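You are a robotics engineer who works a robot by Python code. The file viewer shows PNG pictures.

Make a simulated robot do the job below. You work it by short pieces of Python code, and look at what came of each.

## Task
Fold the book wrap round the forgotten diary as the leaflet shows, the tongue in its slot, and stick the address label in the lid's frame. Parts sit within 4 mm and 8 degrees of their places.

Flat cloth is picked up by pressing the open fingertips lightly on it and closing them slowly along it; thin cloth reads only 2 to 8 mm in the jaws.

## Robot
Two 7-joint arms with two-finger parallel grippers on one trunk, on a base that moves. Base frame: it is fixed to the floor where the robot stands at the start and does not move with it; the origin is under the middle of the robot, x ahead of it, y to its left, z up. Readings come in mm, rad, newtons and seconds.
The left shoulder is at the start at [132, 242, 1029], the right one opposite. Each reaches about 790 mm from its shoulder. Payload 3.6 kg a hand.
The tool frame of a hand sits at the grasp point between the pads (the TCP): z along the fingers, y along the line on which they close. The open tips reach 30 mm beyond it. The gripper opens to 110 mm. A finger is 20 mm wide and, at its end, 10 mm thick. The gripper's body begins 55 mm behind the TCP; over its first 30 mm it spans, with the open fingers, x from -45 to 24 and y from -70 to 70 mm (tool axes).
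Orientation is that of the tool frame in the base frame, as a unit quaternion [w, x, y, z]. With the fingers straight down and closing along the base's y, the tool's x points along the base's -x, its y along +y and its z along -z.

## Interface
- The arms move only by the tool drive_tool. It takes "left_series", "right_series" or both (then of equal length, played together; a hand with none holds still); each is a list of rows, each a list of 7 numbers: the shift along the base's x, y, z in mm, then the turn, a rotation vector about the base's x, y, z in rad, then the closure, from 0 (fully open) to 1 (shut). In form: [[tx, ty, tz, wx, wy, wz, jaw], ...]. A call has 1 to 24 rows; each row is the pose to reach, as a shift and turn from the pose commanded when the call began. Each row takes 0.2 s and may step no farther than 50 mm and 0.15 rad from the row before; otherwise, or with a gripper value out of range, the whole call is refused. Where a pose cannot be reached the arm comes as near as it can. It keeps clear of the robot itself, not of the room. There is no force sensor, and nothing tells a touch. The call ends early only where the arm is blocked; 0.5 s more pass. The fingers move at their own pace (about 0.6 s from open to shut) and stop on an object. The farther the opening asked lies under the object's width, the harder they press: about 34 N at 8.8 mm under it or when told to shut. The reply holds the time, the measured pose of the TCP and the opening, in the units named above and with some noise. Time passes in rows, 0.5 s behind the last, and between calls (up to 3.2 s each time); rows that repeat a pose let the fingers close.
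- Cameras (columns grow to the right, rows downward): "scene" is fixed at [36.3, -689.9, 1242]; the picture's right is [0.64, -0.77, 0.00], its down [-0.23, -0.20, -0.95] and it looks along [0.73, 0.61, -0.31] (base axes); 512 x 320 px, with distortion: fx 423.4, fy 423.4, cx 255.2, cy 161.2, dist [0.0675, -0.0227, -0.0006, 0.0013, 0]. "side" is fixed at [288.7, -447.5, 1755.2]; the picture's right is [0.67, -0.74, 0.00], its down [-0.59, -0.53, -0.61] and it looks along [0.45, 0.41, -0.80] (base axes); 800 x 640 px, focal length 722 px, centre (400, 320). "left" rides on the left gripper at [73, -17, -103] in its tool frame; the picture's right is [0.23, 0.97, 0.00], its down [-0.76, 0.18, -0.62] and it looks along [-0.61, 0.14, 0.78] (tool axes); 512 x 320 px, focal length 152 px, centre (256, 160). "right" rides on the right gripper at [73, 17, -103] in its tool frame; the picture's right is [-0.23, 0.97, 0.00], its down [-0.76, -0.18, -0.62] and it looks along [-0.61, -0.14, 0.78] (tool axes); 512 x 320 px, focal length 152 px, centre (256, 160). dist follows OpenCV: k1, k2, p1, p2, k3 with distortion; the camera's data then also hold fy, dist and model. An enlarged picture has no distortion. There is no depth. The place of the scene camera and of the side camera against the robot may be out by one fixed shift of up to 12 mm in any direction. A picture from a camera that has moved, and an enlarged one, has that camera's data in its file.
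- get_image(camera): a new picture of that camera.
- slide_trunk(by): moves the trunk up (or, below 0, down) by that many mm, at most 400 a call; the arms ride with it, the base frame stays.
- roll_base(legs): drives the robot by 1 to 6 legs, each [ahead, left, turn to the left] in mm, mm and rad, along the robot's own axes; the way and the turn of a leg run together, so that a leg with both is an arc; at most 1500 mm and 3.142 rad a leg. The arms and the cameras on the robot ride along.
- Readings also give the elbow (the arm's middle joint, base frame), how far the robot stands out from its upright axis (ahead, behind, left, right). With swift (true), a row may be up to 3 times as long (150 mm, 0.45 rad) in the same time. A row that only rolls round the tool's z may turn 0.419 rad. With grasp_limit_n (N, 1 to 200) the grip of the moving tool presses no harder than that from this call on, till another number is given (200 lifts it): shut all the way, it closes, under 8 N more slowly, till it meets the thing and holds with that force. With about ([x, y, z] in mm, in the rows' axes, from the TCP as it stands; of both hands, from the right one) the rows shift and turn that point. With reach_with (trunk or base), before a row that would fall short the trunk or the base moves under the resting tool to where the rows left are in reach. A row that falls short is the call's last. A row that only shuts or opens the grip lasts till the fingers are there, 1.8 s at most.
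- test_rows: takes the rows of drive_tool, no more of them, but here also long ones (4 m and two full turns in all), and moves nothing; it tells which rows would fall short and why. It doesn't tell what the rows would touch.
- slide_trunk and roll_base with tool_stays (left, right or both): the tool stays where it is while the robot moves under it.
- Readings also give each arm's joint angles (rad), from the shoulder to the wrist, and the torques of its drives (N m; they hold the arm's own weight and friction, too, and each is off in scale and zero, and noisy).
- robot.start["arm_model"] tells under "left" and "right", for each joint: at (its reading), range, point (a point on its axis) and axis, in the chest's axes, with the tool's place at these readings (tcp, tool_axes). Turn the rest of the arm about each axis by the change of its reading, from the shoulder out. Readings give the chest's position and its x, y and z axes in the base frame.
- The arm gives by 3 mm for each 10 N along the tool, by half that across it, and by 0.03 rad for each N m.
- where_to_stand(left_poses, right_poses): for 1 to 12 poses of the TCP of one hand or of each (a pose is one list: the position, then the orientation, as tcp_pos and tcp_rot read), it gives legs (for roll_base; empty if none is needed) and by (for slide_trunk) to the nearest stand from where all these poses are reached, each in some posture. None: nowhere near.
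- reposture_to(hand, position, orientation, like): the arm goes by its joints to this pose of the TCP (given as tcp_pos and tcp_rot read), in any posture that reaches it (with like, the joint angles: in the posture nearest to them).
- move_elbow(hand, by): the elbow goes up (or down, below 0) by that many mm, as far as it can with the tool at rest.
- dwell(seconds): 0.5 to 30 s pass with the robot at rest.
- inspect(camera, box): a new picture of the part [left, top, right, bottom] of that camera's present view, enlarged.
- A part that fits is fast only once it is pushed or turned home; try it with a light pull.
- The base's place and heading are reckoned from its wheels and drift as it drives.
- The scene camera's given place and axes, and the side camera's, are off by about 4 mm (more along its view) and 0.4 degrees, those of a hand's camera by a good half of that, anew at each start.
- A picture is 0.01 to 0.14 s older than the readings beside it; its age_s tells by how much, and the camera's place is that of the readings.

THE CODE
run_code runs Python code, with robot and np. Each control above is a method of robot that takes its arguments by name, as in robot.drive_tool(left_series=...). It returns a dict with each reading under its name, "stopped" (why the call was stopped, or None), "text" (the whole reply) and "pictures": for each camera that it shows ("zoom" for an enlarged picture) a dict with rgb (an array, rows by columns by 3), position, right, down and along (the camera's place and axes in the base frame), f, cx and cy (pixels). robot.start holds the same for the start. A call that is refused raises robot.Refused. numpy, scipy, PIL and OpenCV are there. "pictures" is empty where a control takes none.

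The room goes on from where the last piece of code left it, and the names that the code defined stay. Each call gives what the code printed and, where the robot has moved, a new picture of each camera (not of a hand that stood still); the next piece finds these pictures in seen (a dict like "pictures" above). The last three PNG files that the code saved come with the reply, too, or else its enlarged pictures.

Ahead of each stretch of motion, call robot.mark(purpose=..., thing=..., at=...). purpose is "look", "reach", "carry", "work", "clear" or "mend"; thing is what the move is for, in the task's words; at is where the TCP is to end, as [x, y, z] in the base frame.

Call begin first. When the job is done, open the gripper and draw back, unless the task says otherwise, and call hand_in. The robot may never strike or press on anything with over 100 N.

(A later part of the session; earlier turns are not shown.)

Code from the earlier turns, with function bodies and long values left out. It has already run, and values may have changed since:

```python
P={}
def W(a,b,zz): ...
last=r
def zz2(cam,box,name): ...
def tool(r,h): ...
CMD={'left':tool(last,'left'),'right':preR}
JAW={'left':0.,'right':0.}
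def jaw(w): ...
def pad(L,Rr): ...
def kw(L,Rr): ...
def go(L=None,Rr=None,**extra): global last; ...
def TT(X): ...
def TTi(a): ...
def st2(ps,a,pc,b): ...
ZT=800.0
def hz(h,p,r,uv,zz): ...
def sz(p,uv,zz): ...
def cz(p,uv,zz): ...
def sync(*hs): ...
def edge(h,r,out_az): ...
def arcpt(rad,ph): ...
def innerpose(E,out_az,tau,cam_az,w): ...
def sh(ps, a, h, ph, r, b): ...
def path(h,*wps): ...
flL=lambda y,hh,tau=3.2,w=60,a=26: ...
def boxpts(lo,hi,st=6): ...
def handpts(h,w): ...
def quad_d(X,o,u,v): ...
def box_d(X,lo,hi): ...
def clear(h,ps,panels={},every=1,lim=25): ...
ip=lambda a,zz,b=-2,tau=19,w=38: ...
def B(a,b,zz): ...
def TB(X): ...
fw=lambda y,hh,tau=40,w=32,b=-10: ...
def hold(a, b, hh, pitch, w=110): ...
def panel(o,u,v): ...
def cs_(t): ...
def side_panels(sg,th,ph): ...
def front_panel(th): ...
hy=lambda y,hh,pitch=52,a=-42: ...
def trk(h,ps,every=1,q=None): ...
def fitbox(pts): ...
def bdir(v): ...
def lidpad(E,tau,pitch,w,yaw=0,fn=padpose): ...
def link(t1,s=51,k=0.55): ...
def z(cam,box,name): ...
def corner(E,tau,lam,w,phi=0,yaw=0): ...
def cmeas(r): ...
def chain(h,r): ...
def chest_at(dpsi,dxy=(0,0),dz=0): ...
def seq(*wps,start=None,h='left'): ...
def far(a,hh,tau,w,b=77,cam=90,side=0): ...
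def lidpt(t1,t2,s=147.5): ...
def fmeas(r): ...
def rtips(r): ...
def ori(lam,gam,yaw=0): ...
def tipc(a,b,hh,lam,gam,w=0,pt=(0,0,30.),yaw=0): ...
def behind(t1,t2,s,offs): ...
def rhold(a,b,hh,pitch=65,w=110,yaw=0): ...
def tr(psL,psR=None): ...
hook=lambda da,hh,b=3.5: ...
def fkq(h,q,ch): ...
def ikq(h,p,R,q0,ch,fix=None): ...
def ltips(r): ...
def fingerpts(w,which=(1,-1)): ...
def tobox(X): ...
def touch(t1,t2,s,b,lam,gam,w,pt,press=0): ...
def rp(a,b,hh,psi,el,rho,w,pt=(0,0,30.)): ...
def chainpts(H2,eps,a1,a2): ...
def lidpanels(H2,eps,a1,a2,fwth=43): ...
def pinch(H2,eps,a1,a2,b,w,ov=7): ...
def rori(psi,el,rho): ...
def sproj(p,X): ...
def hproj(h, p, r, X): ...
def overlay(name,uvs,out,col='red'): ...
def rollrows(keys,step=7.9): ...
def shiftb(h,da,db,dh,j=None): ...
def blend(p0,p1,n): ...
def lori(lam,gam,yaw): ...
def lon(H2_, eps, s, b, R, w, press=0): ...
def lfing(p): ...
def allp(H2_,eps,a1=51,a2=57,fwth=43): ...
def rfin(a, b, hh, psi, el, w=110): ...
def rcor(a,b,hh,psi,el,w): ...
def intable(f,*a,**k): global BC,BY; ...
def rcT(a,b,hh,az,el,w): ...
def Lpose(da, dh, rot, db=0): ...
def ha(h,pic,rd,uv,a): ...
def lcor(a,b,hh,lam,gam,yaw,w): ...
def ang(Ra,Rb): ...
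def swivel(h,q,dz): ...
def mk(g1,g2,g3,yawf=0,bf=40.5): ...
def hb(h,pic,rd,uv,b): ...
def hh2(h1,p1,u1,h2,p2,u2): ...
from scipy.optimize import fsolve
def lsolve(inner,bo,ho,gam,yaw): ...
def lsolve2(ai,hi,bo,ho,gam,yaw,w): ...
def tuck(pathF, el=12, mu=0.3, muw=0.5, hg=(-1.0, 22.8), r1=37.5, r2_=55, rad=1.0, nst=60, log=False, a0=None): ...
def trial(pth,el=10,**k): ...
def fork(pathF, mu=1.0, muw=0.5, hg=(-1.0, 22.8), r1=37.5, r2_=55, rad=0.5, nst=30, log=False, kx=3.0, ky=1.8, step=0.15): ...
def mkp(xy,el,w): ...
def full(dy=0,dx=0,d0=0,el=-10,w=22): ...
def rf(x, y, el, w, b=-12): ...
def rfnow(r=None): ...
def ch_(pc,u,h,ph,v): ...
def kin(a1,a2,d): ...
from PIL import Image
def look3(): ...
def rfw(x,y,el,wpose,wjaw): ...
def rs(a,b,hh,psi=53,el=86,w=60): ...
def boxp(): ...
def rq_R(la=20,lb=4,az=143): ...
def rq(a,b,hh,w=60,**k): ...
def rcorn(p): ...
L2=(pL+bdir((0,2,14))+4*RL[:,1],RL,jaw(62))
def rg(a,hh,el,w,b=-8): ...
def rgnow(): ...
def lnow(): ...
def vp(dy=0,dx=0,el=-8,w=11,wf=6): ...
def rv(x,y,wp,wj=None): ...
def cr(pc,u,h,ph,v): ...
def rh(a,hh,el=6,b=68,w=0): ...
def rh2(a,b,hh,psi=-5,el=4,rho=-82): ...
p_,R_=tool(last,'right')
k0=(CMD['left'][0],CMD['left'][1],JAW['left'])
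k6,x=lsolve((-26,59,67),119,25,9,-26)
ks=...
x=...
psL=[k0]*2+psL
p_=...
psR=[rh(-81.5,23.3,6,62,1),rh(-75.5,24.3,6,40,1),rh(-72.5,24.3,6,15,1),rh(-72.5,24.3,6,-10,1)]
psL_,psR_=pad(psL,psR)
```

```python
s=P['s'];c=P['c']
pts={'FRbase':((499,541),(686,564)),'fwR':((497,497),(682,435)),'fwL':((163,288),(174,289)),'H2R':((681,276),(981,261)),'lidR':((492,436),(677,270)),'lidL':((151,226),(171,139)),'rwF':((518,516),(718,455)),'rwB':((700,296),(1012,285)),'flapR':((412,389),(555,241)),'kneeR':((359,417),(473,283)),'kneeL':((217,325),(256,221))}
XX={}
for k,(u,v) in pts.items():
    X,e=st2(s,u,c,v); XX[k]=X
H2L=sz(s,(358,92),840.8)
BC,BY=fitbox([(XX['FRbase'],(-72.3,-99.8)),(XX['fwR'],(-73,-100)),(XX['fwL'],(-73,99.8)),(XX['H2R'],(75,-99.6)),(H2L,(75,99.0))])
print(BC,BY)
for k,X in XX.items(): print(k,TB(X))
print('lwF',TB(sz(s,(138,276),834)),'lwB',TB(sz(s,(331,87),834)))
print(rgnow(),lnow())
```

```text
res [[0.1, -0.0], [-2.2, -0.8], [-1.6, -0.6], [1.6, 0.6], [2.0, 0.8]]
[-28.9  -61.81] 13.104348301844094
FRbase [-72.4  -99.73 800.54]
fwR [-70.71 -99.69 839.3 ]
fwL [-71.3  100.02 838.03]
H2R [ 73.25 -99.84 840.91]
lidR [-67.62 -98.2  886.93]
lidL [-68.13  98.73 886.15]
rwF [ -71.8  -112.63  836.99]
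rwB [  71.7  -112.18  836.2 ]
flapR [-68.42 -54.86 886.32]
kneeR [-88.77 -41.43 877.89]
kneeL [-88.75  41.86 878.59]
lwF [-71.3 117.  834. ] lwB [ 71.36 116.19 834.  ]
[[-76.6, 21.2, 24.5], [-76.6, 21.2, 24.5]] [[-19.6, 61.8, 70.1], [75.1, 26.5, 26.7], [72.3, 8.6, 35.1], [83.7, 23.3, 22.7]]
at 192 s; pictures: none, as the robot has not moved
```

```python
def mkR(psi):
    return [rh2(-88,22,22,-8,6,-90),rh2(-104,30,22,-4,6,-88),rh2(-107,70,24,0,5,-86),rh2(-105,108,26,psi+2,5,-84),rh2(-92,133,27,psi),rh2(-60,134,27,psi),rh2(-58,124,27,psi),rh2(-58,117,28.5,psi),rh2(-58,111,29.5,psi),rh2(-58,106.3,29.5,psi)]
for psi in (-5,0,4):
    print(psi,robot.test_rows(**kw(None,mkR(psi)))['text'][:330])
trk('right',mkR(-3),2)
```

```text
-5 right hand would fall short: row 6 (row 6: the arm would meet the robot's body; short by 20.0 mm and 0.0 rad; another posture of the arm reaches the last pose; with reach_with the robot looks for a place from which the rows are in reach)
0 every row is in reach
4 every row is in reach
r 0 err 0.0 [ 0.83  0.05 -2.02  1.42 -0.27 -1.75  0.98] elb [-355.99 -329.88  990.44] wr [-339.56  -79.98  845.21]
r 2 err 0.0 [ 0.83  0.01 -2.09  1.44 -0.34 -1.71  1.03] elb [-356.82 -318.34  988.62] wr [-364.43  -68.04  843.36]
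r 4 err 0.0 [ 0.72 -0.2  -2.04  1.18 -0.34 -1.7   1.07] elb [-374.79 -246.54  980.17] wr [-366.74    8.    842.51]
r 6 err 0.0 [ 0.78 -0.24 -2.04  1.09 -0.33 -1.61  1.09] elb [-361.56 -239.34  991.67] wr [-331.58    6.95  842.49]
r 8 err 0.0 [ 0.8  -0.19 -2.03  1.15 -0.33 -1.62  1.08] elb [-356.78 -253.28  992.4 ] wr [-328.63   -5.71  844.99]
r 9 err 0.0 [ 0.8  -0.18 -2.03  1.16 -0.33 -1.62  1.08] elb [-355.52 -257.77  992.6 ] wr [-327.58  -10.29  845.03]
at 192 s; pictures: scene, side
```

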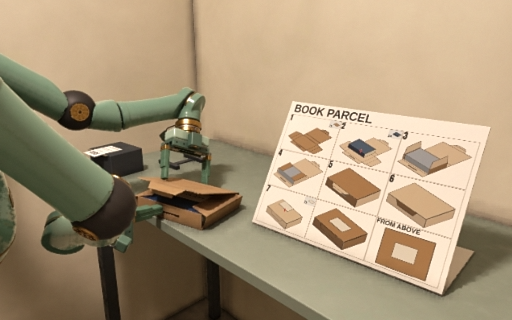

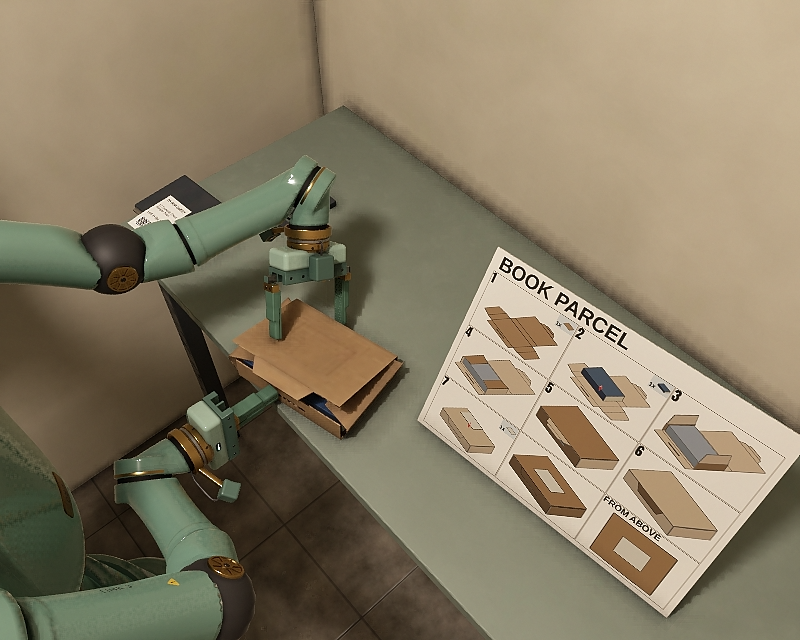

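```python
ps1=[rh2(-88,21,22,-8,6,-90),rh2(-105,26,22,-4,6,-88),rh2(-108,68,24,0,5,-86),rh2(-106,108,26,2,5,-84),rh2(-88,133,27,1),rh2(-46,134,26.5,0),rh2(-44,125,26.5,-1.5),rh2(-44,118,28.5,-3),rh2(-44,111.5,30,-4),rh2(-44,106.3,30,-4.5)]
t_=robot.test_rows(**kw(None,ps1))['text']; print(t_[:300])
if t_.startswith('every row'):
    robot.mark(purpose='mend',thing='left side wall of the book wrap',at=[float(v) for v in ps1[-1][0]])
    r=go(None,ps1)
    P['s']=zz2('side',[200,270,420,470],'a.png')
    P['l']=zz2('left',[90,0,370,175],'b.png')
    P['c']=zz2('scene',[125,160,245,240],'c.png')
    print(rgnow(),lnow())
```

```text
every row is in reach
left tcp [  0.83  -8.85 876.8 ] dev [ 0.19  0.59 -0.31] rot dev 0.2 w 110.2 [ 0.96 -0.02  0.09  0.77  2.56  2.55  0.79] elb [-202.99  117.74 1050.  ]
right tcp [-126.39   27.83  831.3 ] dev [ 1.03  0.86 -0.93] rot dev 0.5 w 0.0 [ 0.81 -0.23 -2.03  1.08 -0.31 -1.59  1.09] elb [-358.12 -240.83  998.3 ]
[[-42.8, 107.1, 28.9], [-42.8, 107.1, 28.9]] [[-19.6, 62.6, 70.0], [74.8, 26.9, 26.2], [71.9, 9.0, 34.6], [83.4, 23.6, 22.3]]
at 195 s; pictures: scene, right, side, a.png, b.png, c.png
```

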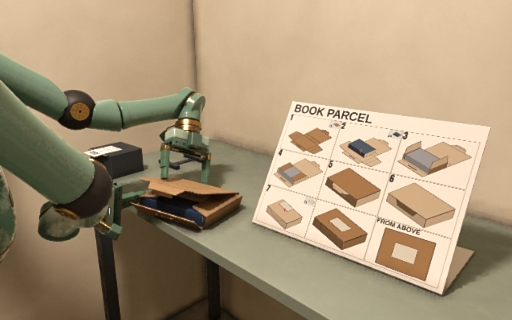

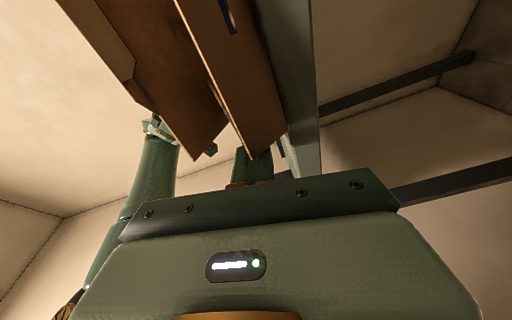

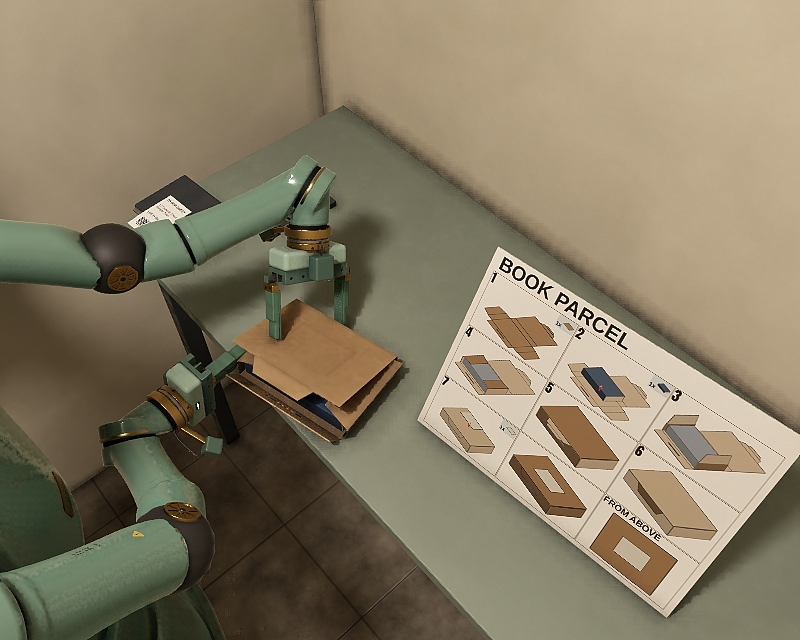

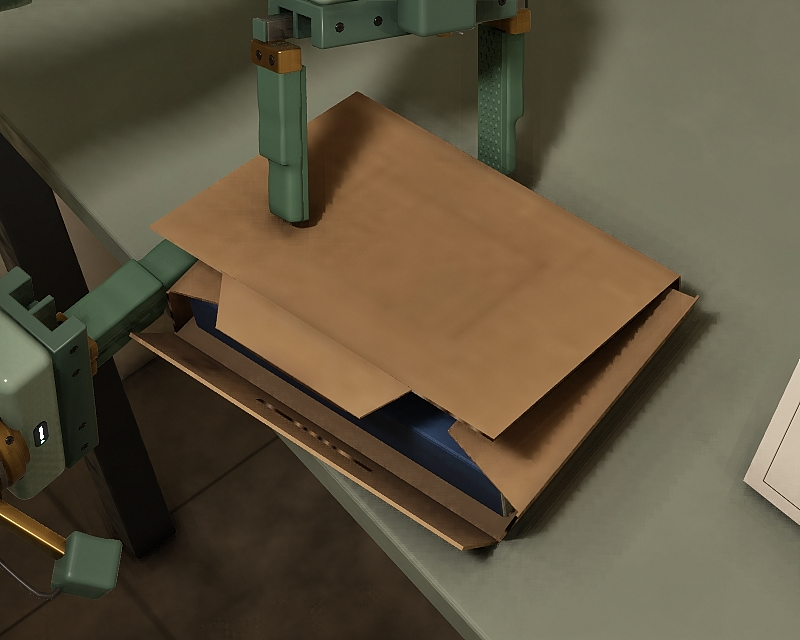

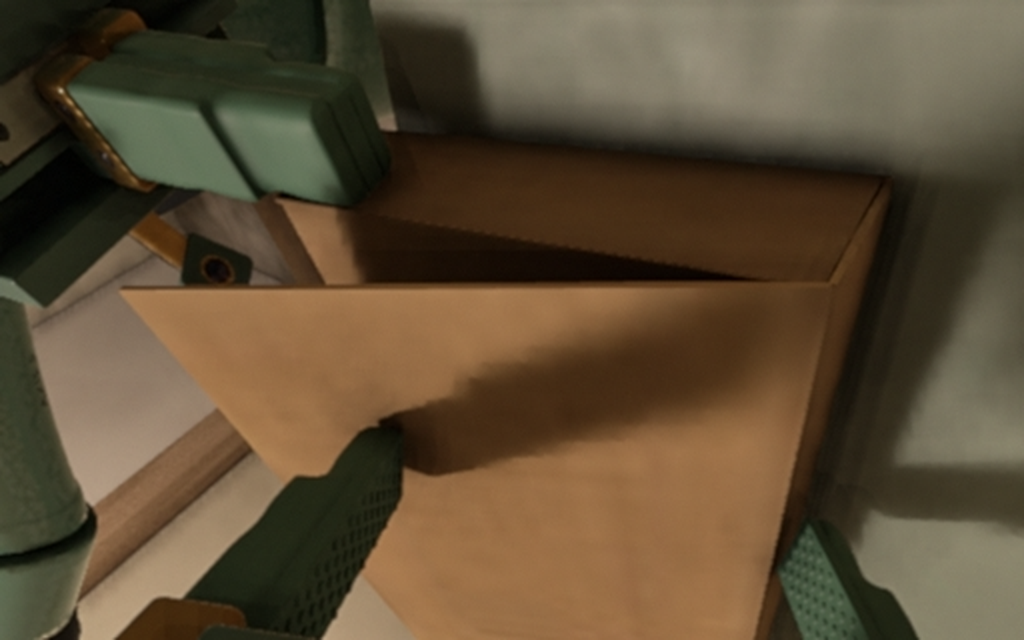

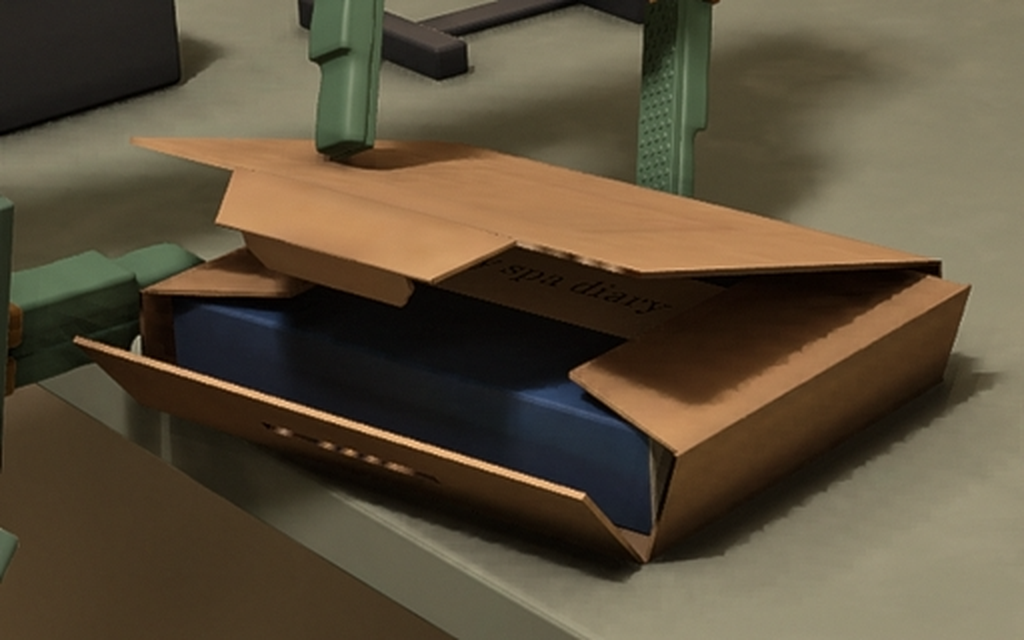

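```python
def lfix(ao,bo,ho,hi,gam=25,yaw=-99,w=110):
    def f(x):
        R=lori(x[0],gam,yaw); p=W(*B(ao,bo,ZT+ho))-R@np.array([10,w/2,30.])
        return [tobox(np.array([p+R@np.array([10,-w/2,30.])]))[0][2]-hi]
    x=fsolve(f,[20]); R=lori(x[0],gam,yaw); return (W(*B(ao,bo,ZT+ho))-R@np.array([10,w/2,30.]),R,jaw(w))
k0=(CMD['left'][0],CMD['left'][1],JAW['left']); print(lfing(k0),ang(k0[1],lfix(74.5,26.5,26.6,70.3)[1]))
psR=[rh2(-50,121,29,-2),rh2(-88,123,27,1),rh2(-110,102,22,1,5,-86),rh(-108,16.5,6,70,1),rh(-99,16.5,6,68,1)]+[rh(a_,h_,6,68,1) for a_,h_ in ((-93,17.8),(-87,21),(-80.5,23.3),(-75,24.3),(-71.5,24.3))]
Lc=[lfix(74.6,27.5,24,61),lfix(74.6,28.5,21,52),lfix(74.6,29,17,43),lfix(74.6,29.5,13,37),lfix(74.6,29.5,10,32)]
for p_ in Lc: print(lfing(p_))
t_=robot.test_rows(**kw([k0]*10+Lc,psR+[psR[-1]]*5))['text']; print(t_[:300])
if t_.startswith('every row'):
    robot.mark(purpose='work',thing='front wall of the book wrap',at=[float(v) for v in psR[-1][0]])
    r=go([k0]*9+[Lc[0]],psR)
    P['s']=zz2('side',[200,270,420,470],'a.png')
    P['l']=zz2('left',[90,0,370,175],'b.png')
    P['c']=zz2('scene',[125,160,245,240],'c.png')
    print(rgnow(),lnow())
```

```text
[[-19.9, 61.9, 70.3], [74.5, 26.2, 26.6], [71.6, 8.3, 35.0], [83.1, 23.0, 22.6]] 0.06884847315917984
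[[-23.6, 60.5, 61.0], [74.6, 27.5, 24.0], [71.8, 9.6, 32.5], [83.5, 24.5, 20.6]]
[[-26.4, 59.1, 52.0], [74.6, 28.5, 21.0], [71.8, 10.6, 29.5], [83.8, 25.7, 18.2]]
[[-28.4, 57.6, 43.0], [74.6, 29.0, 17.0], [71.8, 11.1, 25.5], [84.0, 26.4, 14.6]]
[[-29.1, 57.3, 37.0], [74.6, 29.5, 13.0], [71.8, 11.6, 21.5], [84.0, 27.0, 10.8]]
[[-29.8, 56.4, 32.0], [74.6, 29.5, 10.0], [71.8, 11.6, 18.5], [84.1, 27.1, 8.0]]
every row is in reach
left tcp [ -2.56  -9.08 872.2 ] dev [0.56 0.58 0.23] rot dev 0.3 w 110.2 [ 0.87 -0.04  0.1   0.93  2.55  2.55  0.82] elb [-222.5   116.82 1027.1 ]
right tcp [-146.88  -17.1   827.8 ] dev [-1.92  1.91  0.16] rot dev 0.6 w 0.0 [ 0.89 -0.04 -2.09  1.35 -0.29 -1.61  0.96] elb [-341.35 -307.91 1000.2 ]
[[-73.0, 70.5, 24.2], [-73.0, 70.5, 24.2]] [[-22.9, 60.9, 60.9], [75.4, 27.7, 24.4], [72.6, 9.8, 33.0], [84.4, 24.7, 21.1]]
at 197 s; pictures: scene, right, left, side, a.png, b.png, c.png
```

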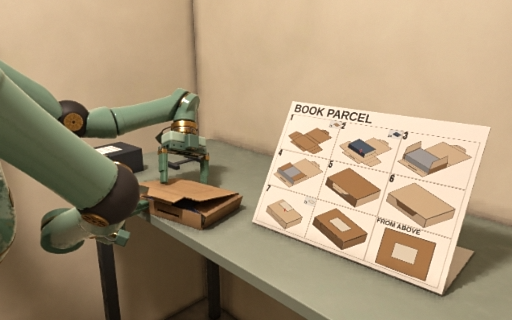

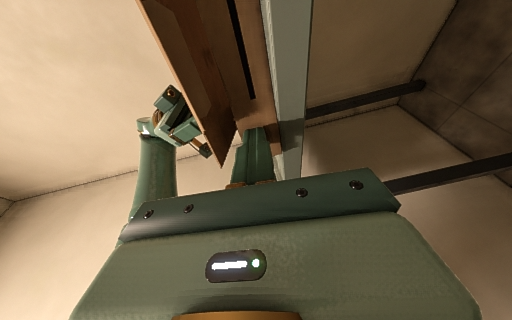

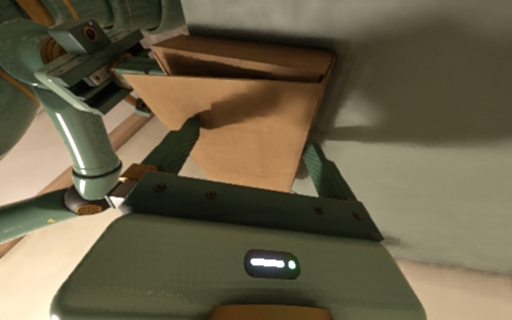

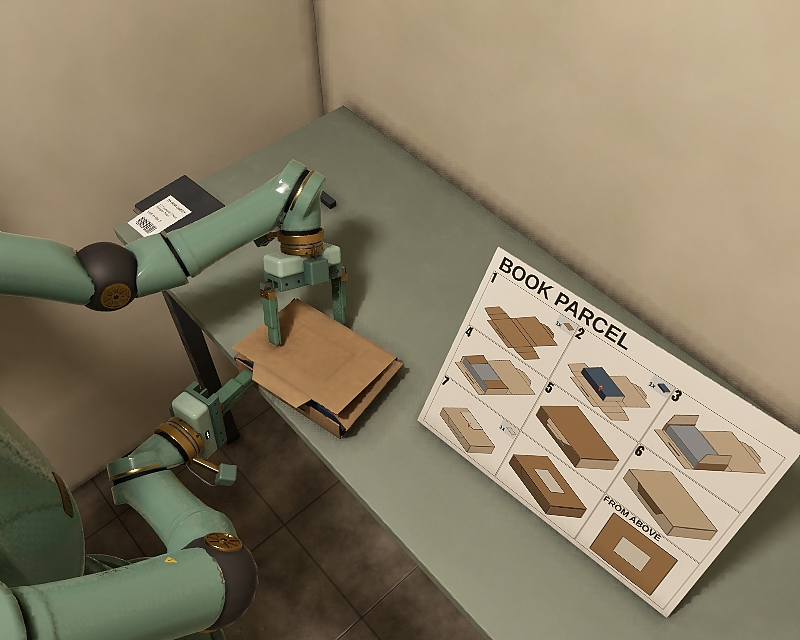

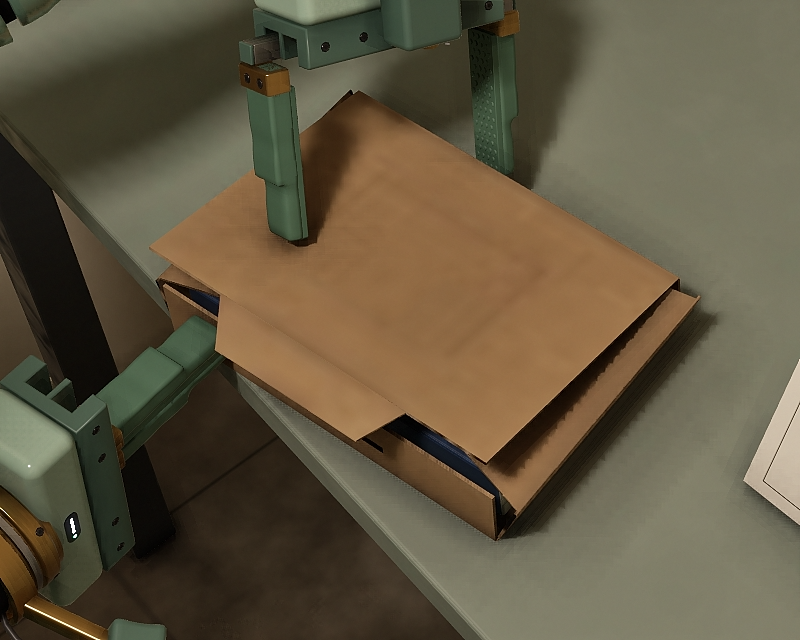

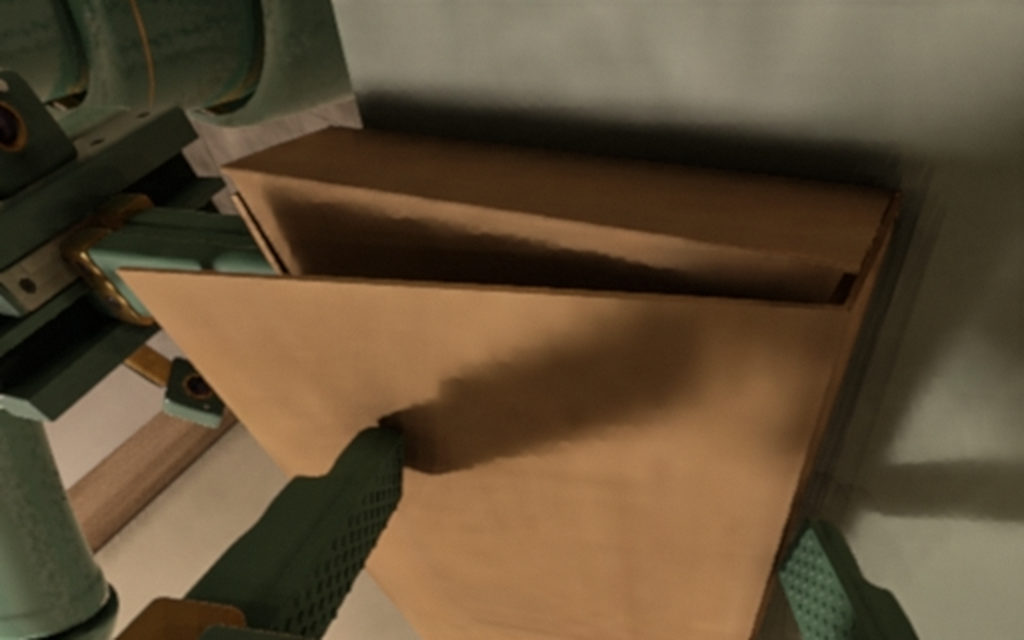

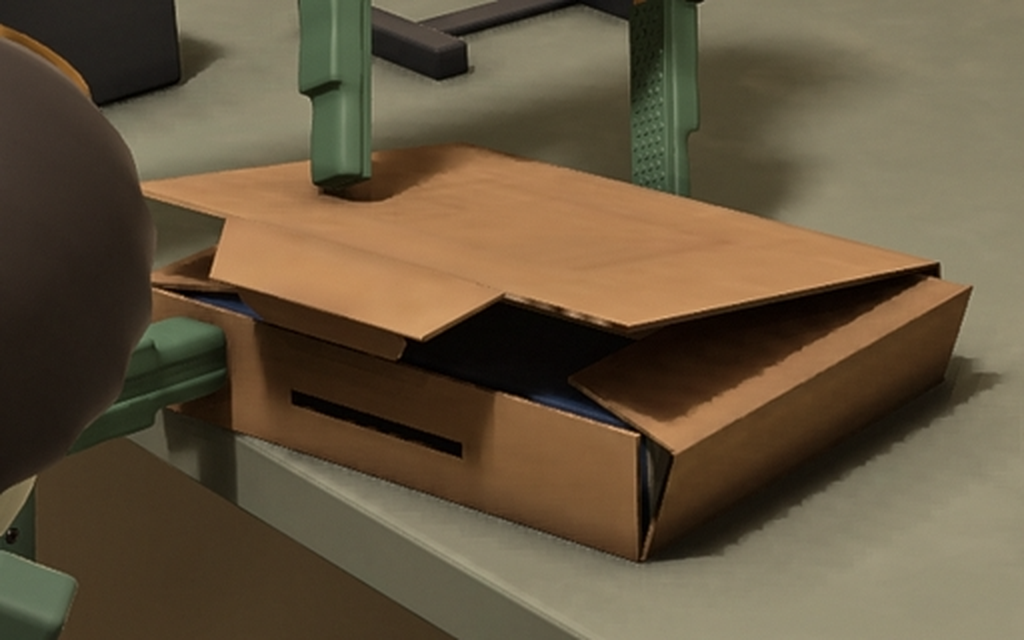

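```python
robot.mark(purpose='work',thing='lid of the book wrap',at=[float(v) for v in Lc[-1][0]])
r=go(Lc[1:],None)
P['s']=zz2('side',[200,270,420,470],'a.png')
P['r']=zz2('right',[176,20,336,140],'b.png')
P['c']=zz2('scene',[125,160,245,240],'c.png')
print(rgnow(),lnow(),last['left_joint torques'])
```

```text
left tcp [ -9.9  -9.1 858. ] dev [0.54 2.01 6.25] rot dev 1.2 w 110.2 [ 0.74 -0.1   0.16  1.14  2.52  2.45  0.89] elb [-258.21  107.07  999.6 ]
right tcp [-146.51  -15.76  828.4 ] dev [-1.55  3.25  0.76] rot dev 0.5 w 0.0 [ 0.89 -0.04 -2.09  1.35 -0.29 -1.61  0.96] elb [-341.35 -307.91 1000.2 ]
[[-72.3, 71.7, 24.8], [-72.3, 71.7, 24.8]] [[-29.2, 58.2, 39.6], [74.7, 31.6, 15.2], [72.1, 13.6, 23.7], [84.2, 29.1, 13.0]] [8.2, -1.94, -2.47, 0.63, -0.64, -1.09, -0.38]
at 198 s; pictures: scene, left, side, a.png, b.png, c.png
```

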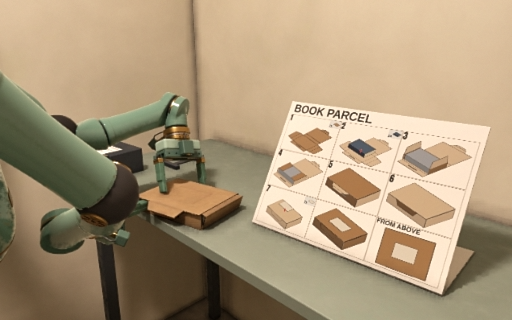

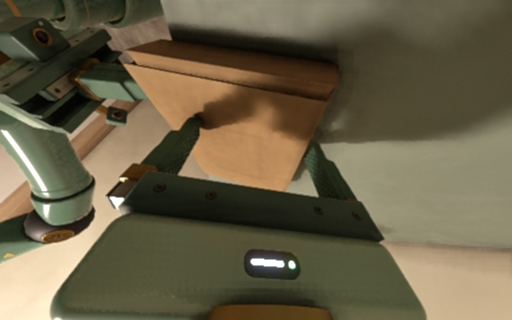

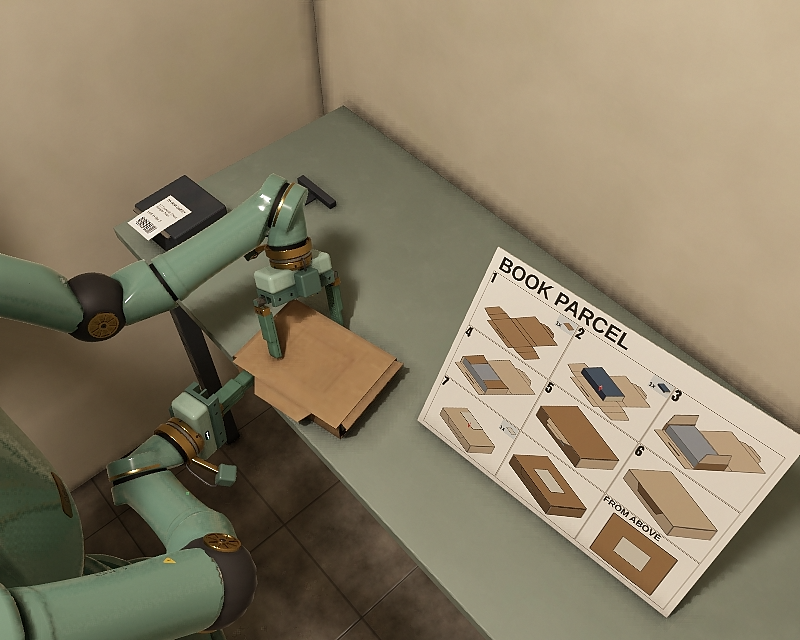

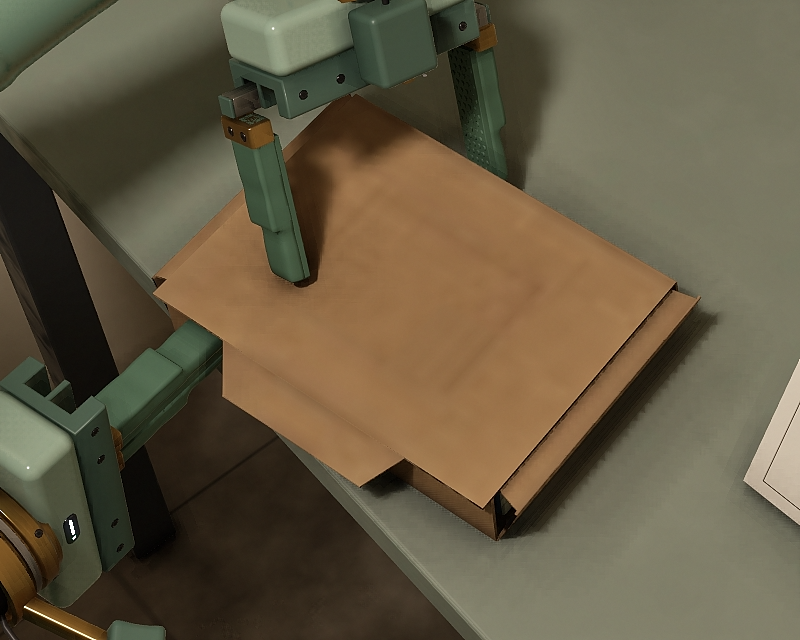

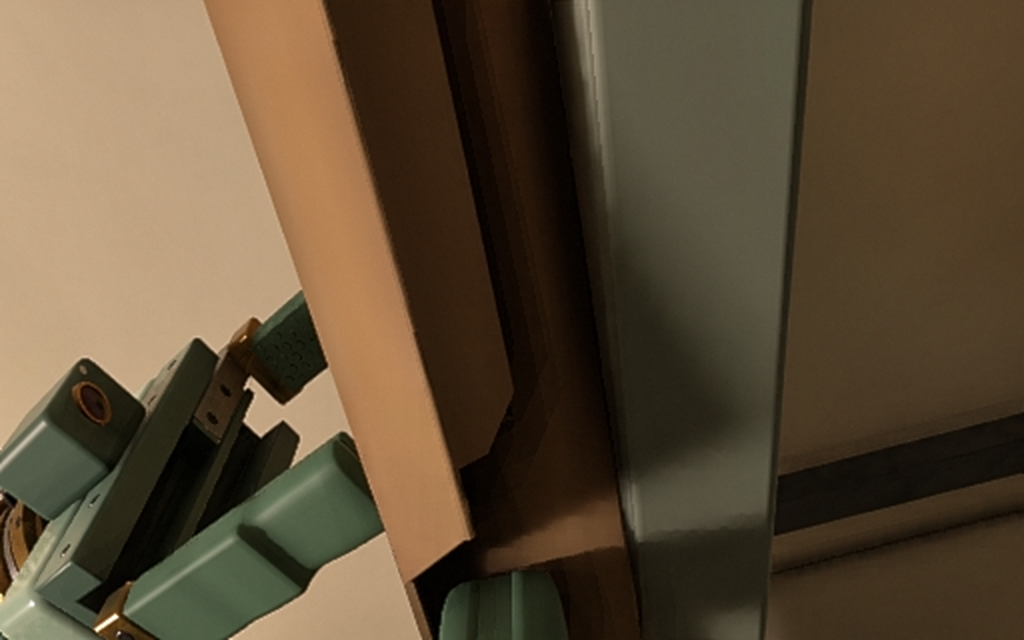

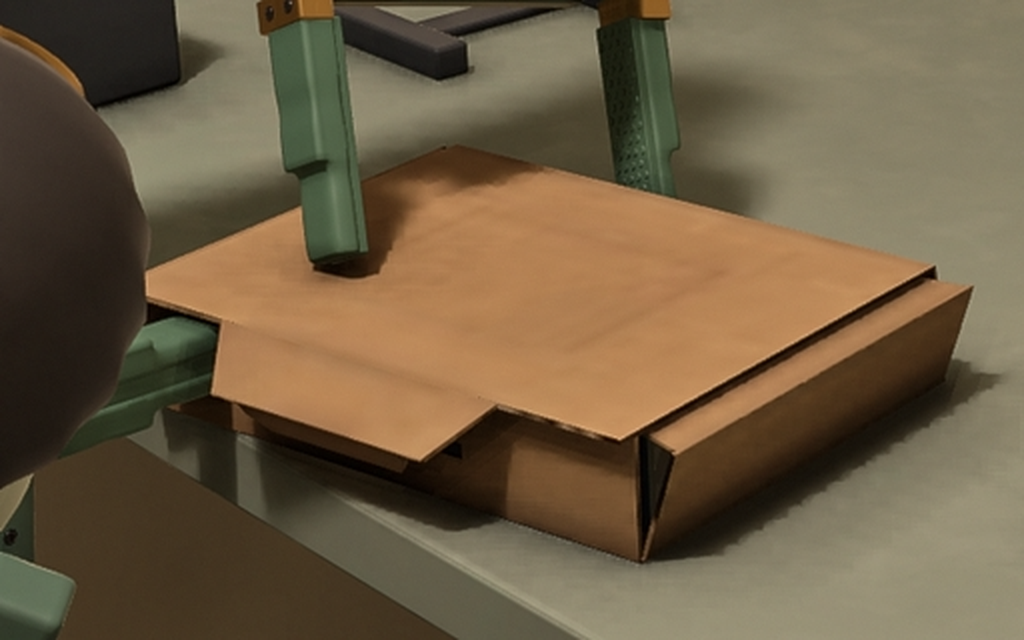

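```python
s=P['s'];c=P['c']
pts={'FRbase':((497,540),(642,563)),'fwR':((494,496),(637,436)),'H2R':((677,281),(934,266)),'lidR':((484,508),(619,440)),'rwF':((517,516),(675,455)),'rwB':((701,296),(973,286)),'flapR':((404,458),(496,405)),'kneeR':((360,487),(420,461)),'kneeL':((222,397),(212,396)),'flapL':((224,342),(221,321))}
XX={}
for k,(u,v) in pts.items():
    X,e=st2(s,u,c,v); XX[k]=X
H2L=sz(s,(354,95),840.5); lidL=sz(s,(153,292),840.5)
BC,BY=fitbox([(XX['FRbase'],(-72.3,-99.8)),(XX['lidR'],(-77,-99.4)),(lidL,(-77,99.2)),(XX['H2R'],(71,-99.6)),(H2L,(71,99.0)),(XX['rwF'],(-71.8,-112.6)),(XX['rwB'],(71.7,-112.4))])
print(BC,BY)
for k,X in XX.items(): print(k,TB(X))
print('lwF',TB(sz(s,(153,278),837)))
print(rgnow(),lnow())
```

```text
res [[-0.3, -0.5], [1.3, 0.5], [-0.1, -0.8], [0.1, 0.4], [0.6, 0.2], [-0.4, 0.2], [-1.3, -0.0]]
[-29.31 -61.31] 12.910308960881801
FRbase [-71.89 -99.36 800.4 ]
fwR [-70.11 -98.76 838.43]
H2R [ 70.8  -99.92 840.17]
lidR [-78.44 -99.63 840.77]
rwF [ -71.43 -112.9   836.84]
rwB [  72.96 -112.67  835.6 ]
flapR [-78.48 -54.38 840.03]
kneeR [-96.48 -41.56 826.72]
kneeL [-95.93  41.85 825.81]
flapL [-78.74  53.63 840.6 ]
lwF [-69.36 107.64 837.  ]
[[-72.3, 70.8, 24.8], [-72.3, 70.8, 24.8]] [[-29.1, 57.6, 39.6], [74.9, 31.2, 15.2], [72.3, 13.3, 23.7], [84.3, 28.8, 13.0]]
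at 198 s; pictures: none, as the robot has not moved
```

```python
pL,RL=CMD['left']; yv=RL[:,1]; dv=bdir((1,0,0))
sh_=2.2*yv+bdir((0.3,0.8,1.0))
La=(pL+sh_,RL,JAW['left']); Lb=(pL+sh_,RL,jaw(105.6)); Le=(pL+sh_+bdir((0,0,5)),RL,jaw(105.6))
print(lfing((pL,RL,JAW['left'])),lfing(Lb))
Rn=rh(-75.3,24.3,6,68,1)
robot.mark(purpose='work',thing='lid of the book wrap',at=[float(v) for v in Lb[0]])
r=go([La,Lb,Le,Le,Lb],[Rn]*5)
P['s']=zz2('side',[200,270,420,470],'a.png')
P['c']=zz2('scene',[125,160,245,240],'c.png')
print(rgnow(),lnow(),last['left_joint torques'])
```

```text
[[-29.7, 55.7, 32.0], [74.8, 29.2, 10.0], [72.0, 11.3, 18.5], [84.3, 26.8, 8.0]] [[-25.2, 55.5, 32.1], [75.1, 30.0, 11.0], [72.3, 12.1, 19.5], [84.6, 27.6, 9.0]]
left tcp [ -8.04 -10.63 858.6 ] dev [ 0.13 -0.31  6.29] rot dev 1.4 w 106.8 [ 0.75 -0.1   0.17  1.13  2.51  2.44  0.88] elb [-254.95  107.59 1002.3 ]
right tcp [-149.18  -16.12  828.4 ] dev [-0.26  2.84  0.76] rot dev 0.5 w 0.0 [ 0.89 -0.04 -2.09  1.36 -0.29 -1.62  0.96] elb [-340.7  -305.33 1000.5 ]
[[-74.9, 71.1, 25.0], [-74.9, 71.1, 25.0]] [[-26.2, 55.3, 40.0], [74.7, 29.6, 16.1], [72.2, 11.7, 24.6], [84.1, 27.2, 13.9]] [10.81, -1.35, -1.77, 1.29, -0.62, -1.34, -0.28]
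at 200 s; pictures: scene, left, side, a.png, c.png
```

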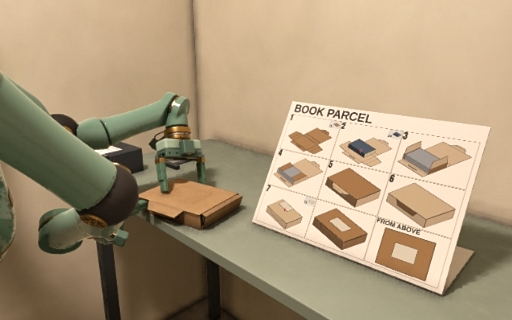

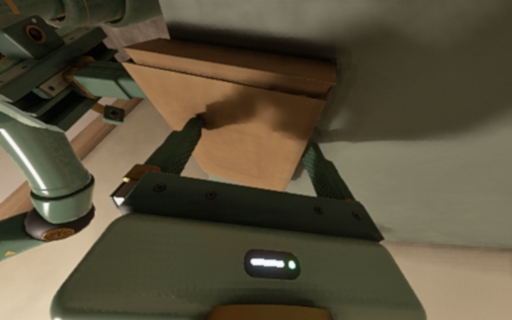

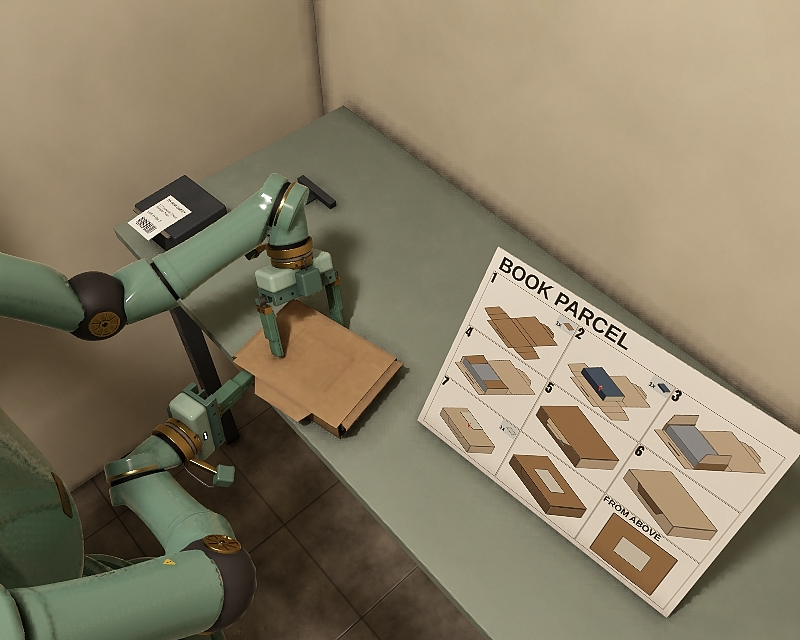

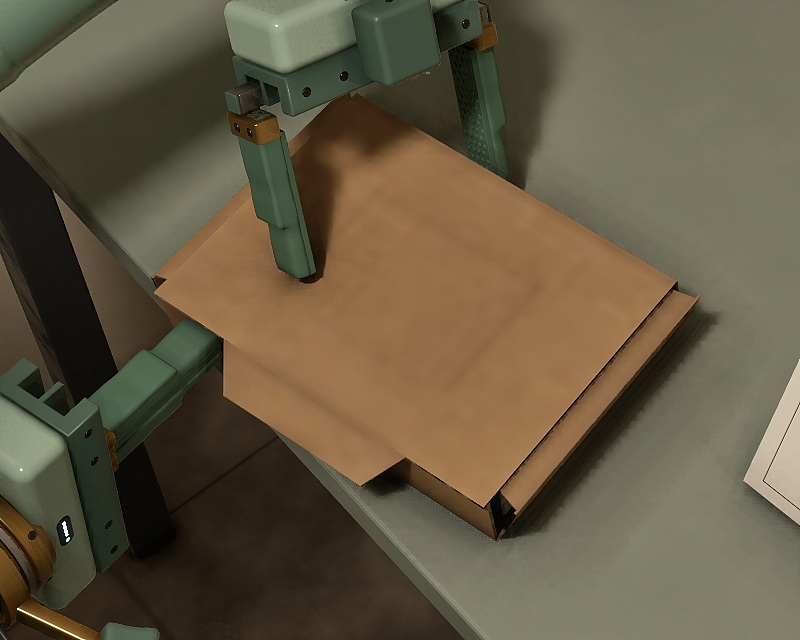

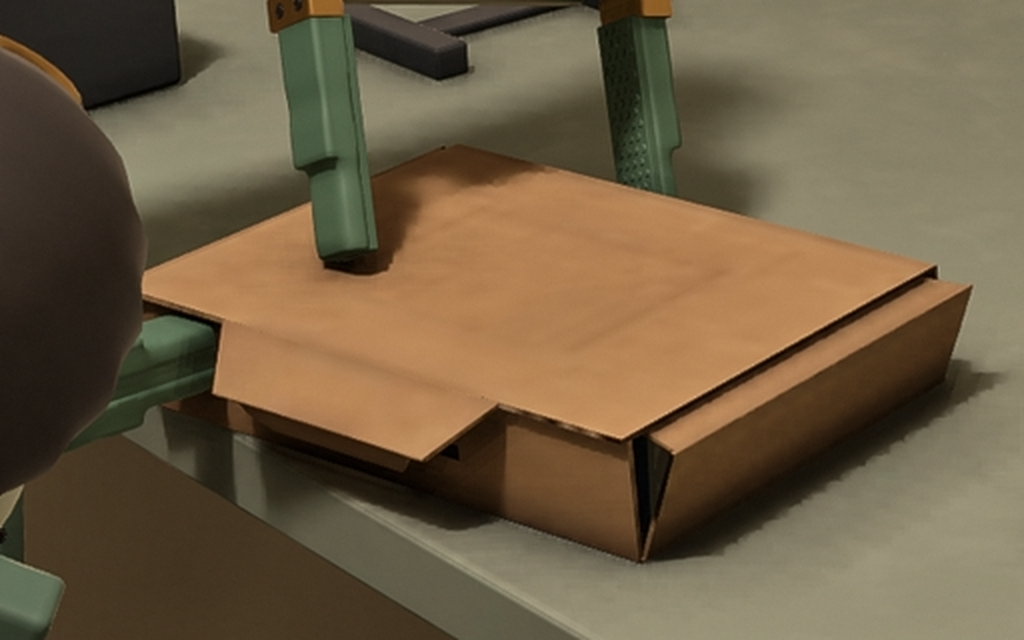

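```python
P['s']=zz2('side',[200,270,420,470],'a.png')
P['c']=zz2('scene',[125,160,245,240],'b.png')
P['r']=zz2('right',[150,30,400,200],'c.png')
print(rfnow()); print(lnow()); print(BC,BY,L2)
```

```text
[[-0.7 71.1  6.8]
 [-0.7 71.1  6.8]]
[[-26.2, 55.3, 40.0], [74.7, 29.6, 16.1], [72.2, 11.7, 24.6], [84.1, 27.2, 13.9]]
[-29.31 -61.31] 12.910308960881801 (array([664.09, 166.26, 867.13]), array([[-0.85,  0.52, -0.1 ],
       [ 0.52,  0.78, -0.35],
       [-0.1 , -0.35, -0.93]]), 0.4363636363636364)
at 200 s; pictures: a.png, b.png, c.png
```

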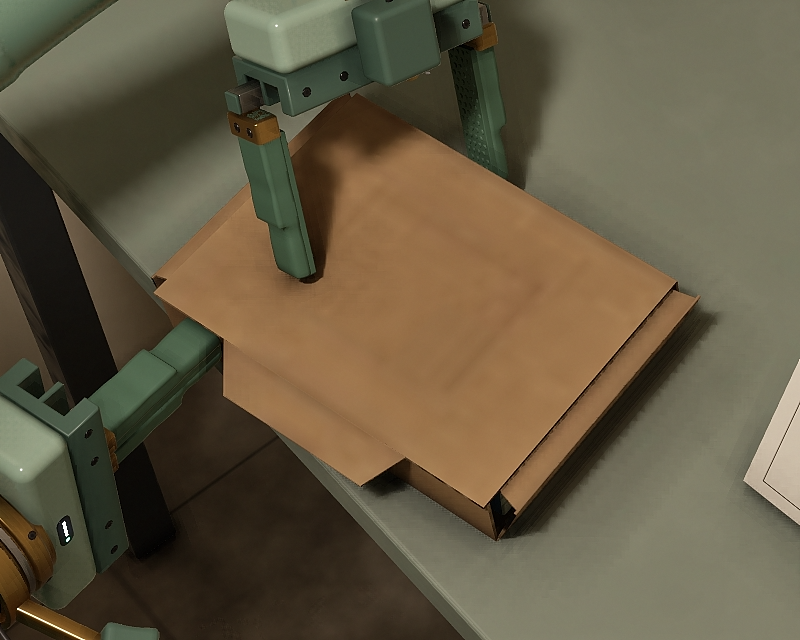

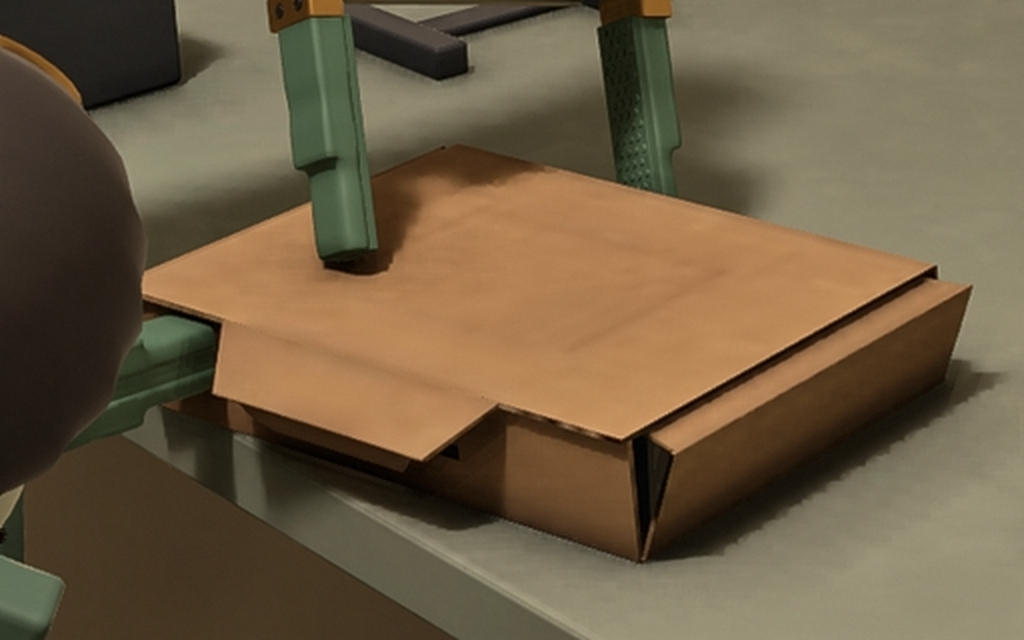

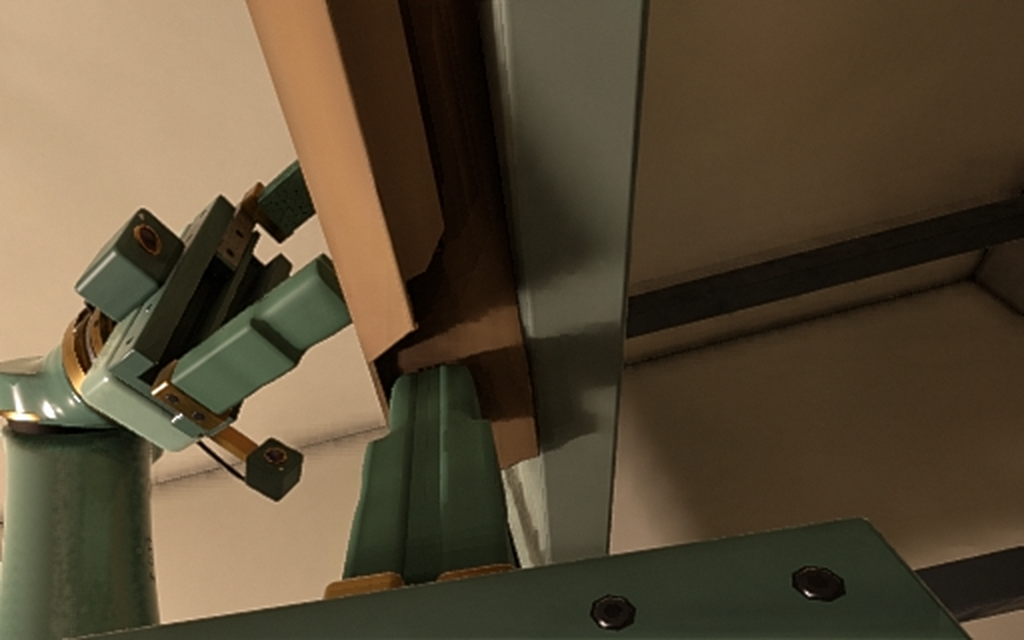

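```python
s=robot.get_image(camera='side')['pictures']['side']
Image.fromarray(s['rgb']).save('a.png')
c=robot.get_image(camera='scene')['pictures']['scene']
Image.fromarray(c['rgb']).resize((1024,640),Image.LANCZOS).save('b.png')
```

```text
at 200 s; pictures: a.png, b.png
```

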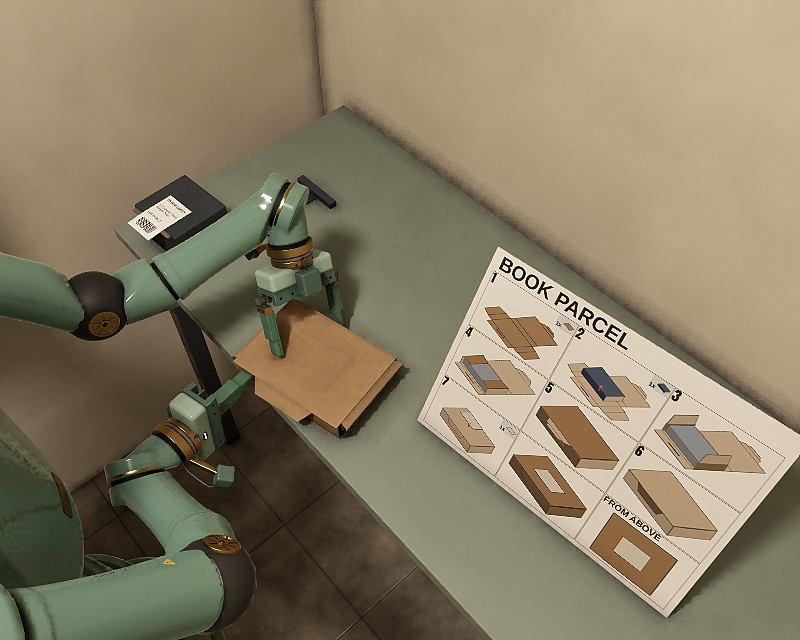

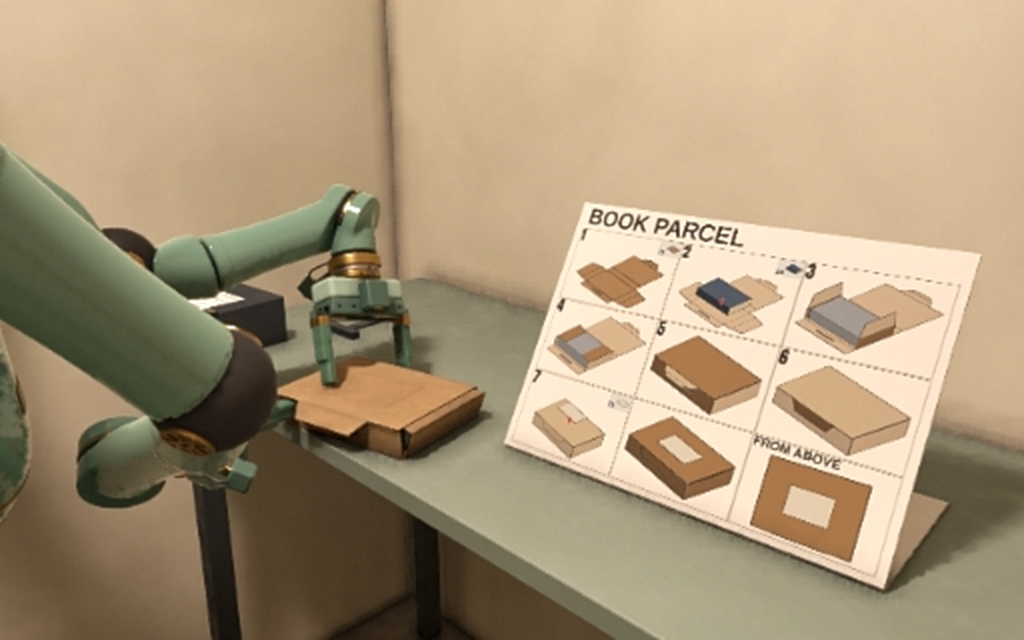

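```python
_=zz2('side',[520,385,640,481],'a.png')
_=zz2('side',[605,450,735,554],'b.png')
_=zz2('side',[490,440,610,536],'c.png')
```

```text
at 200 s; pictures: a.png, b.png, c.png
```

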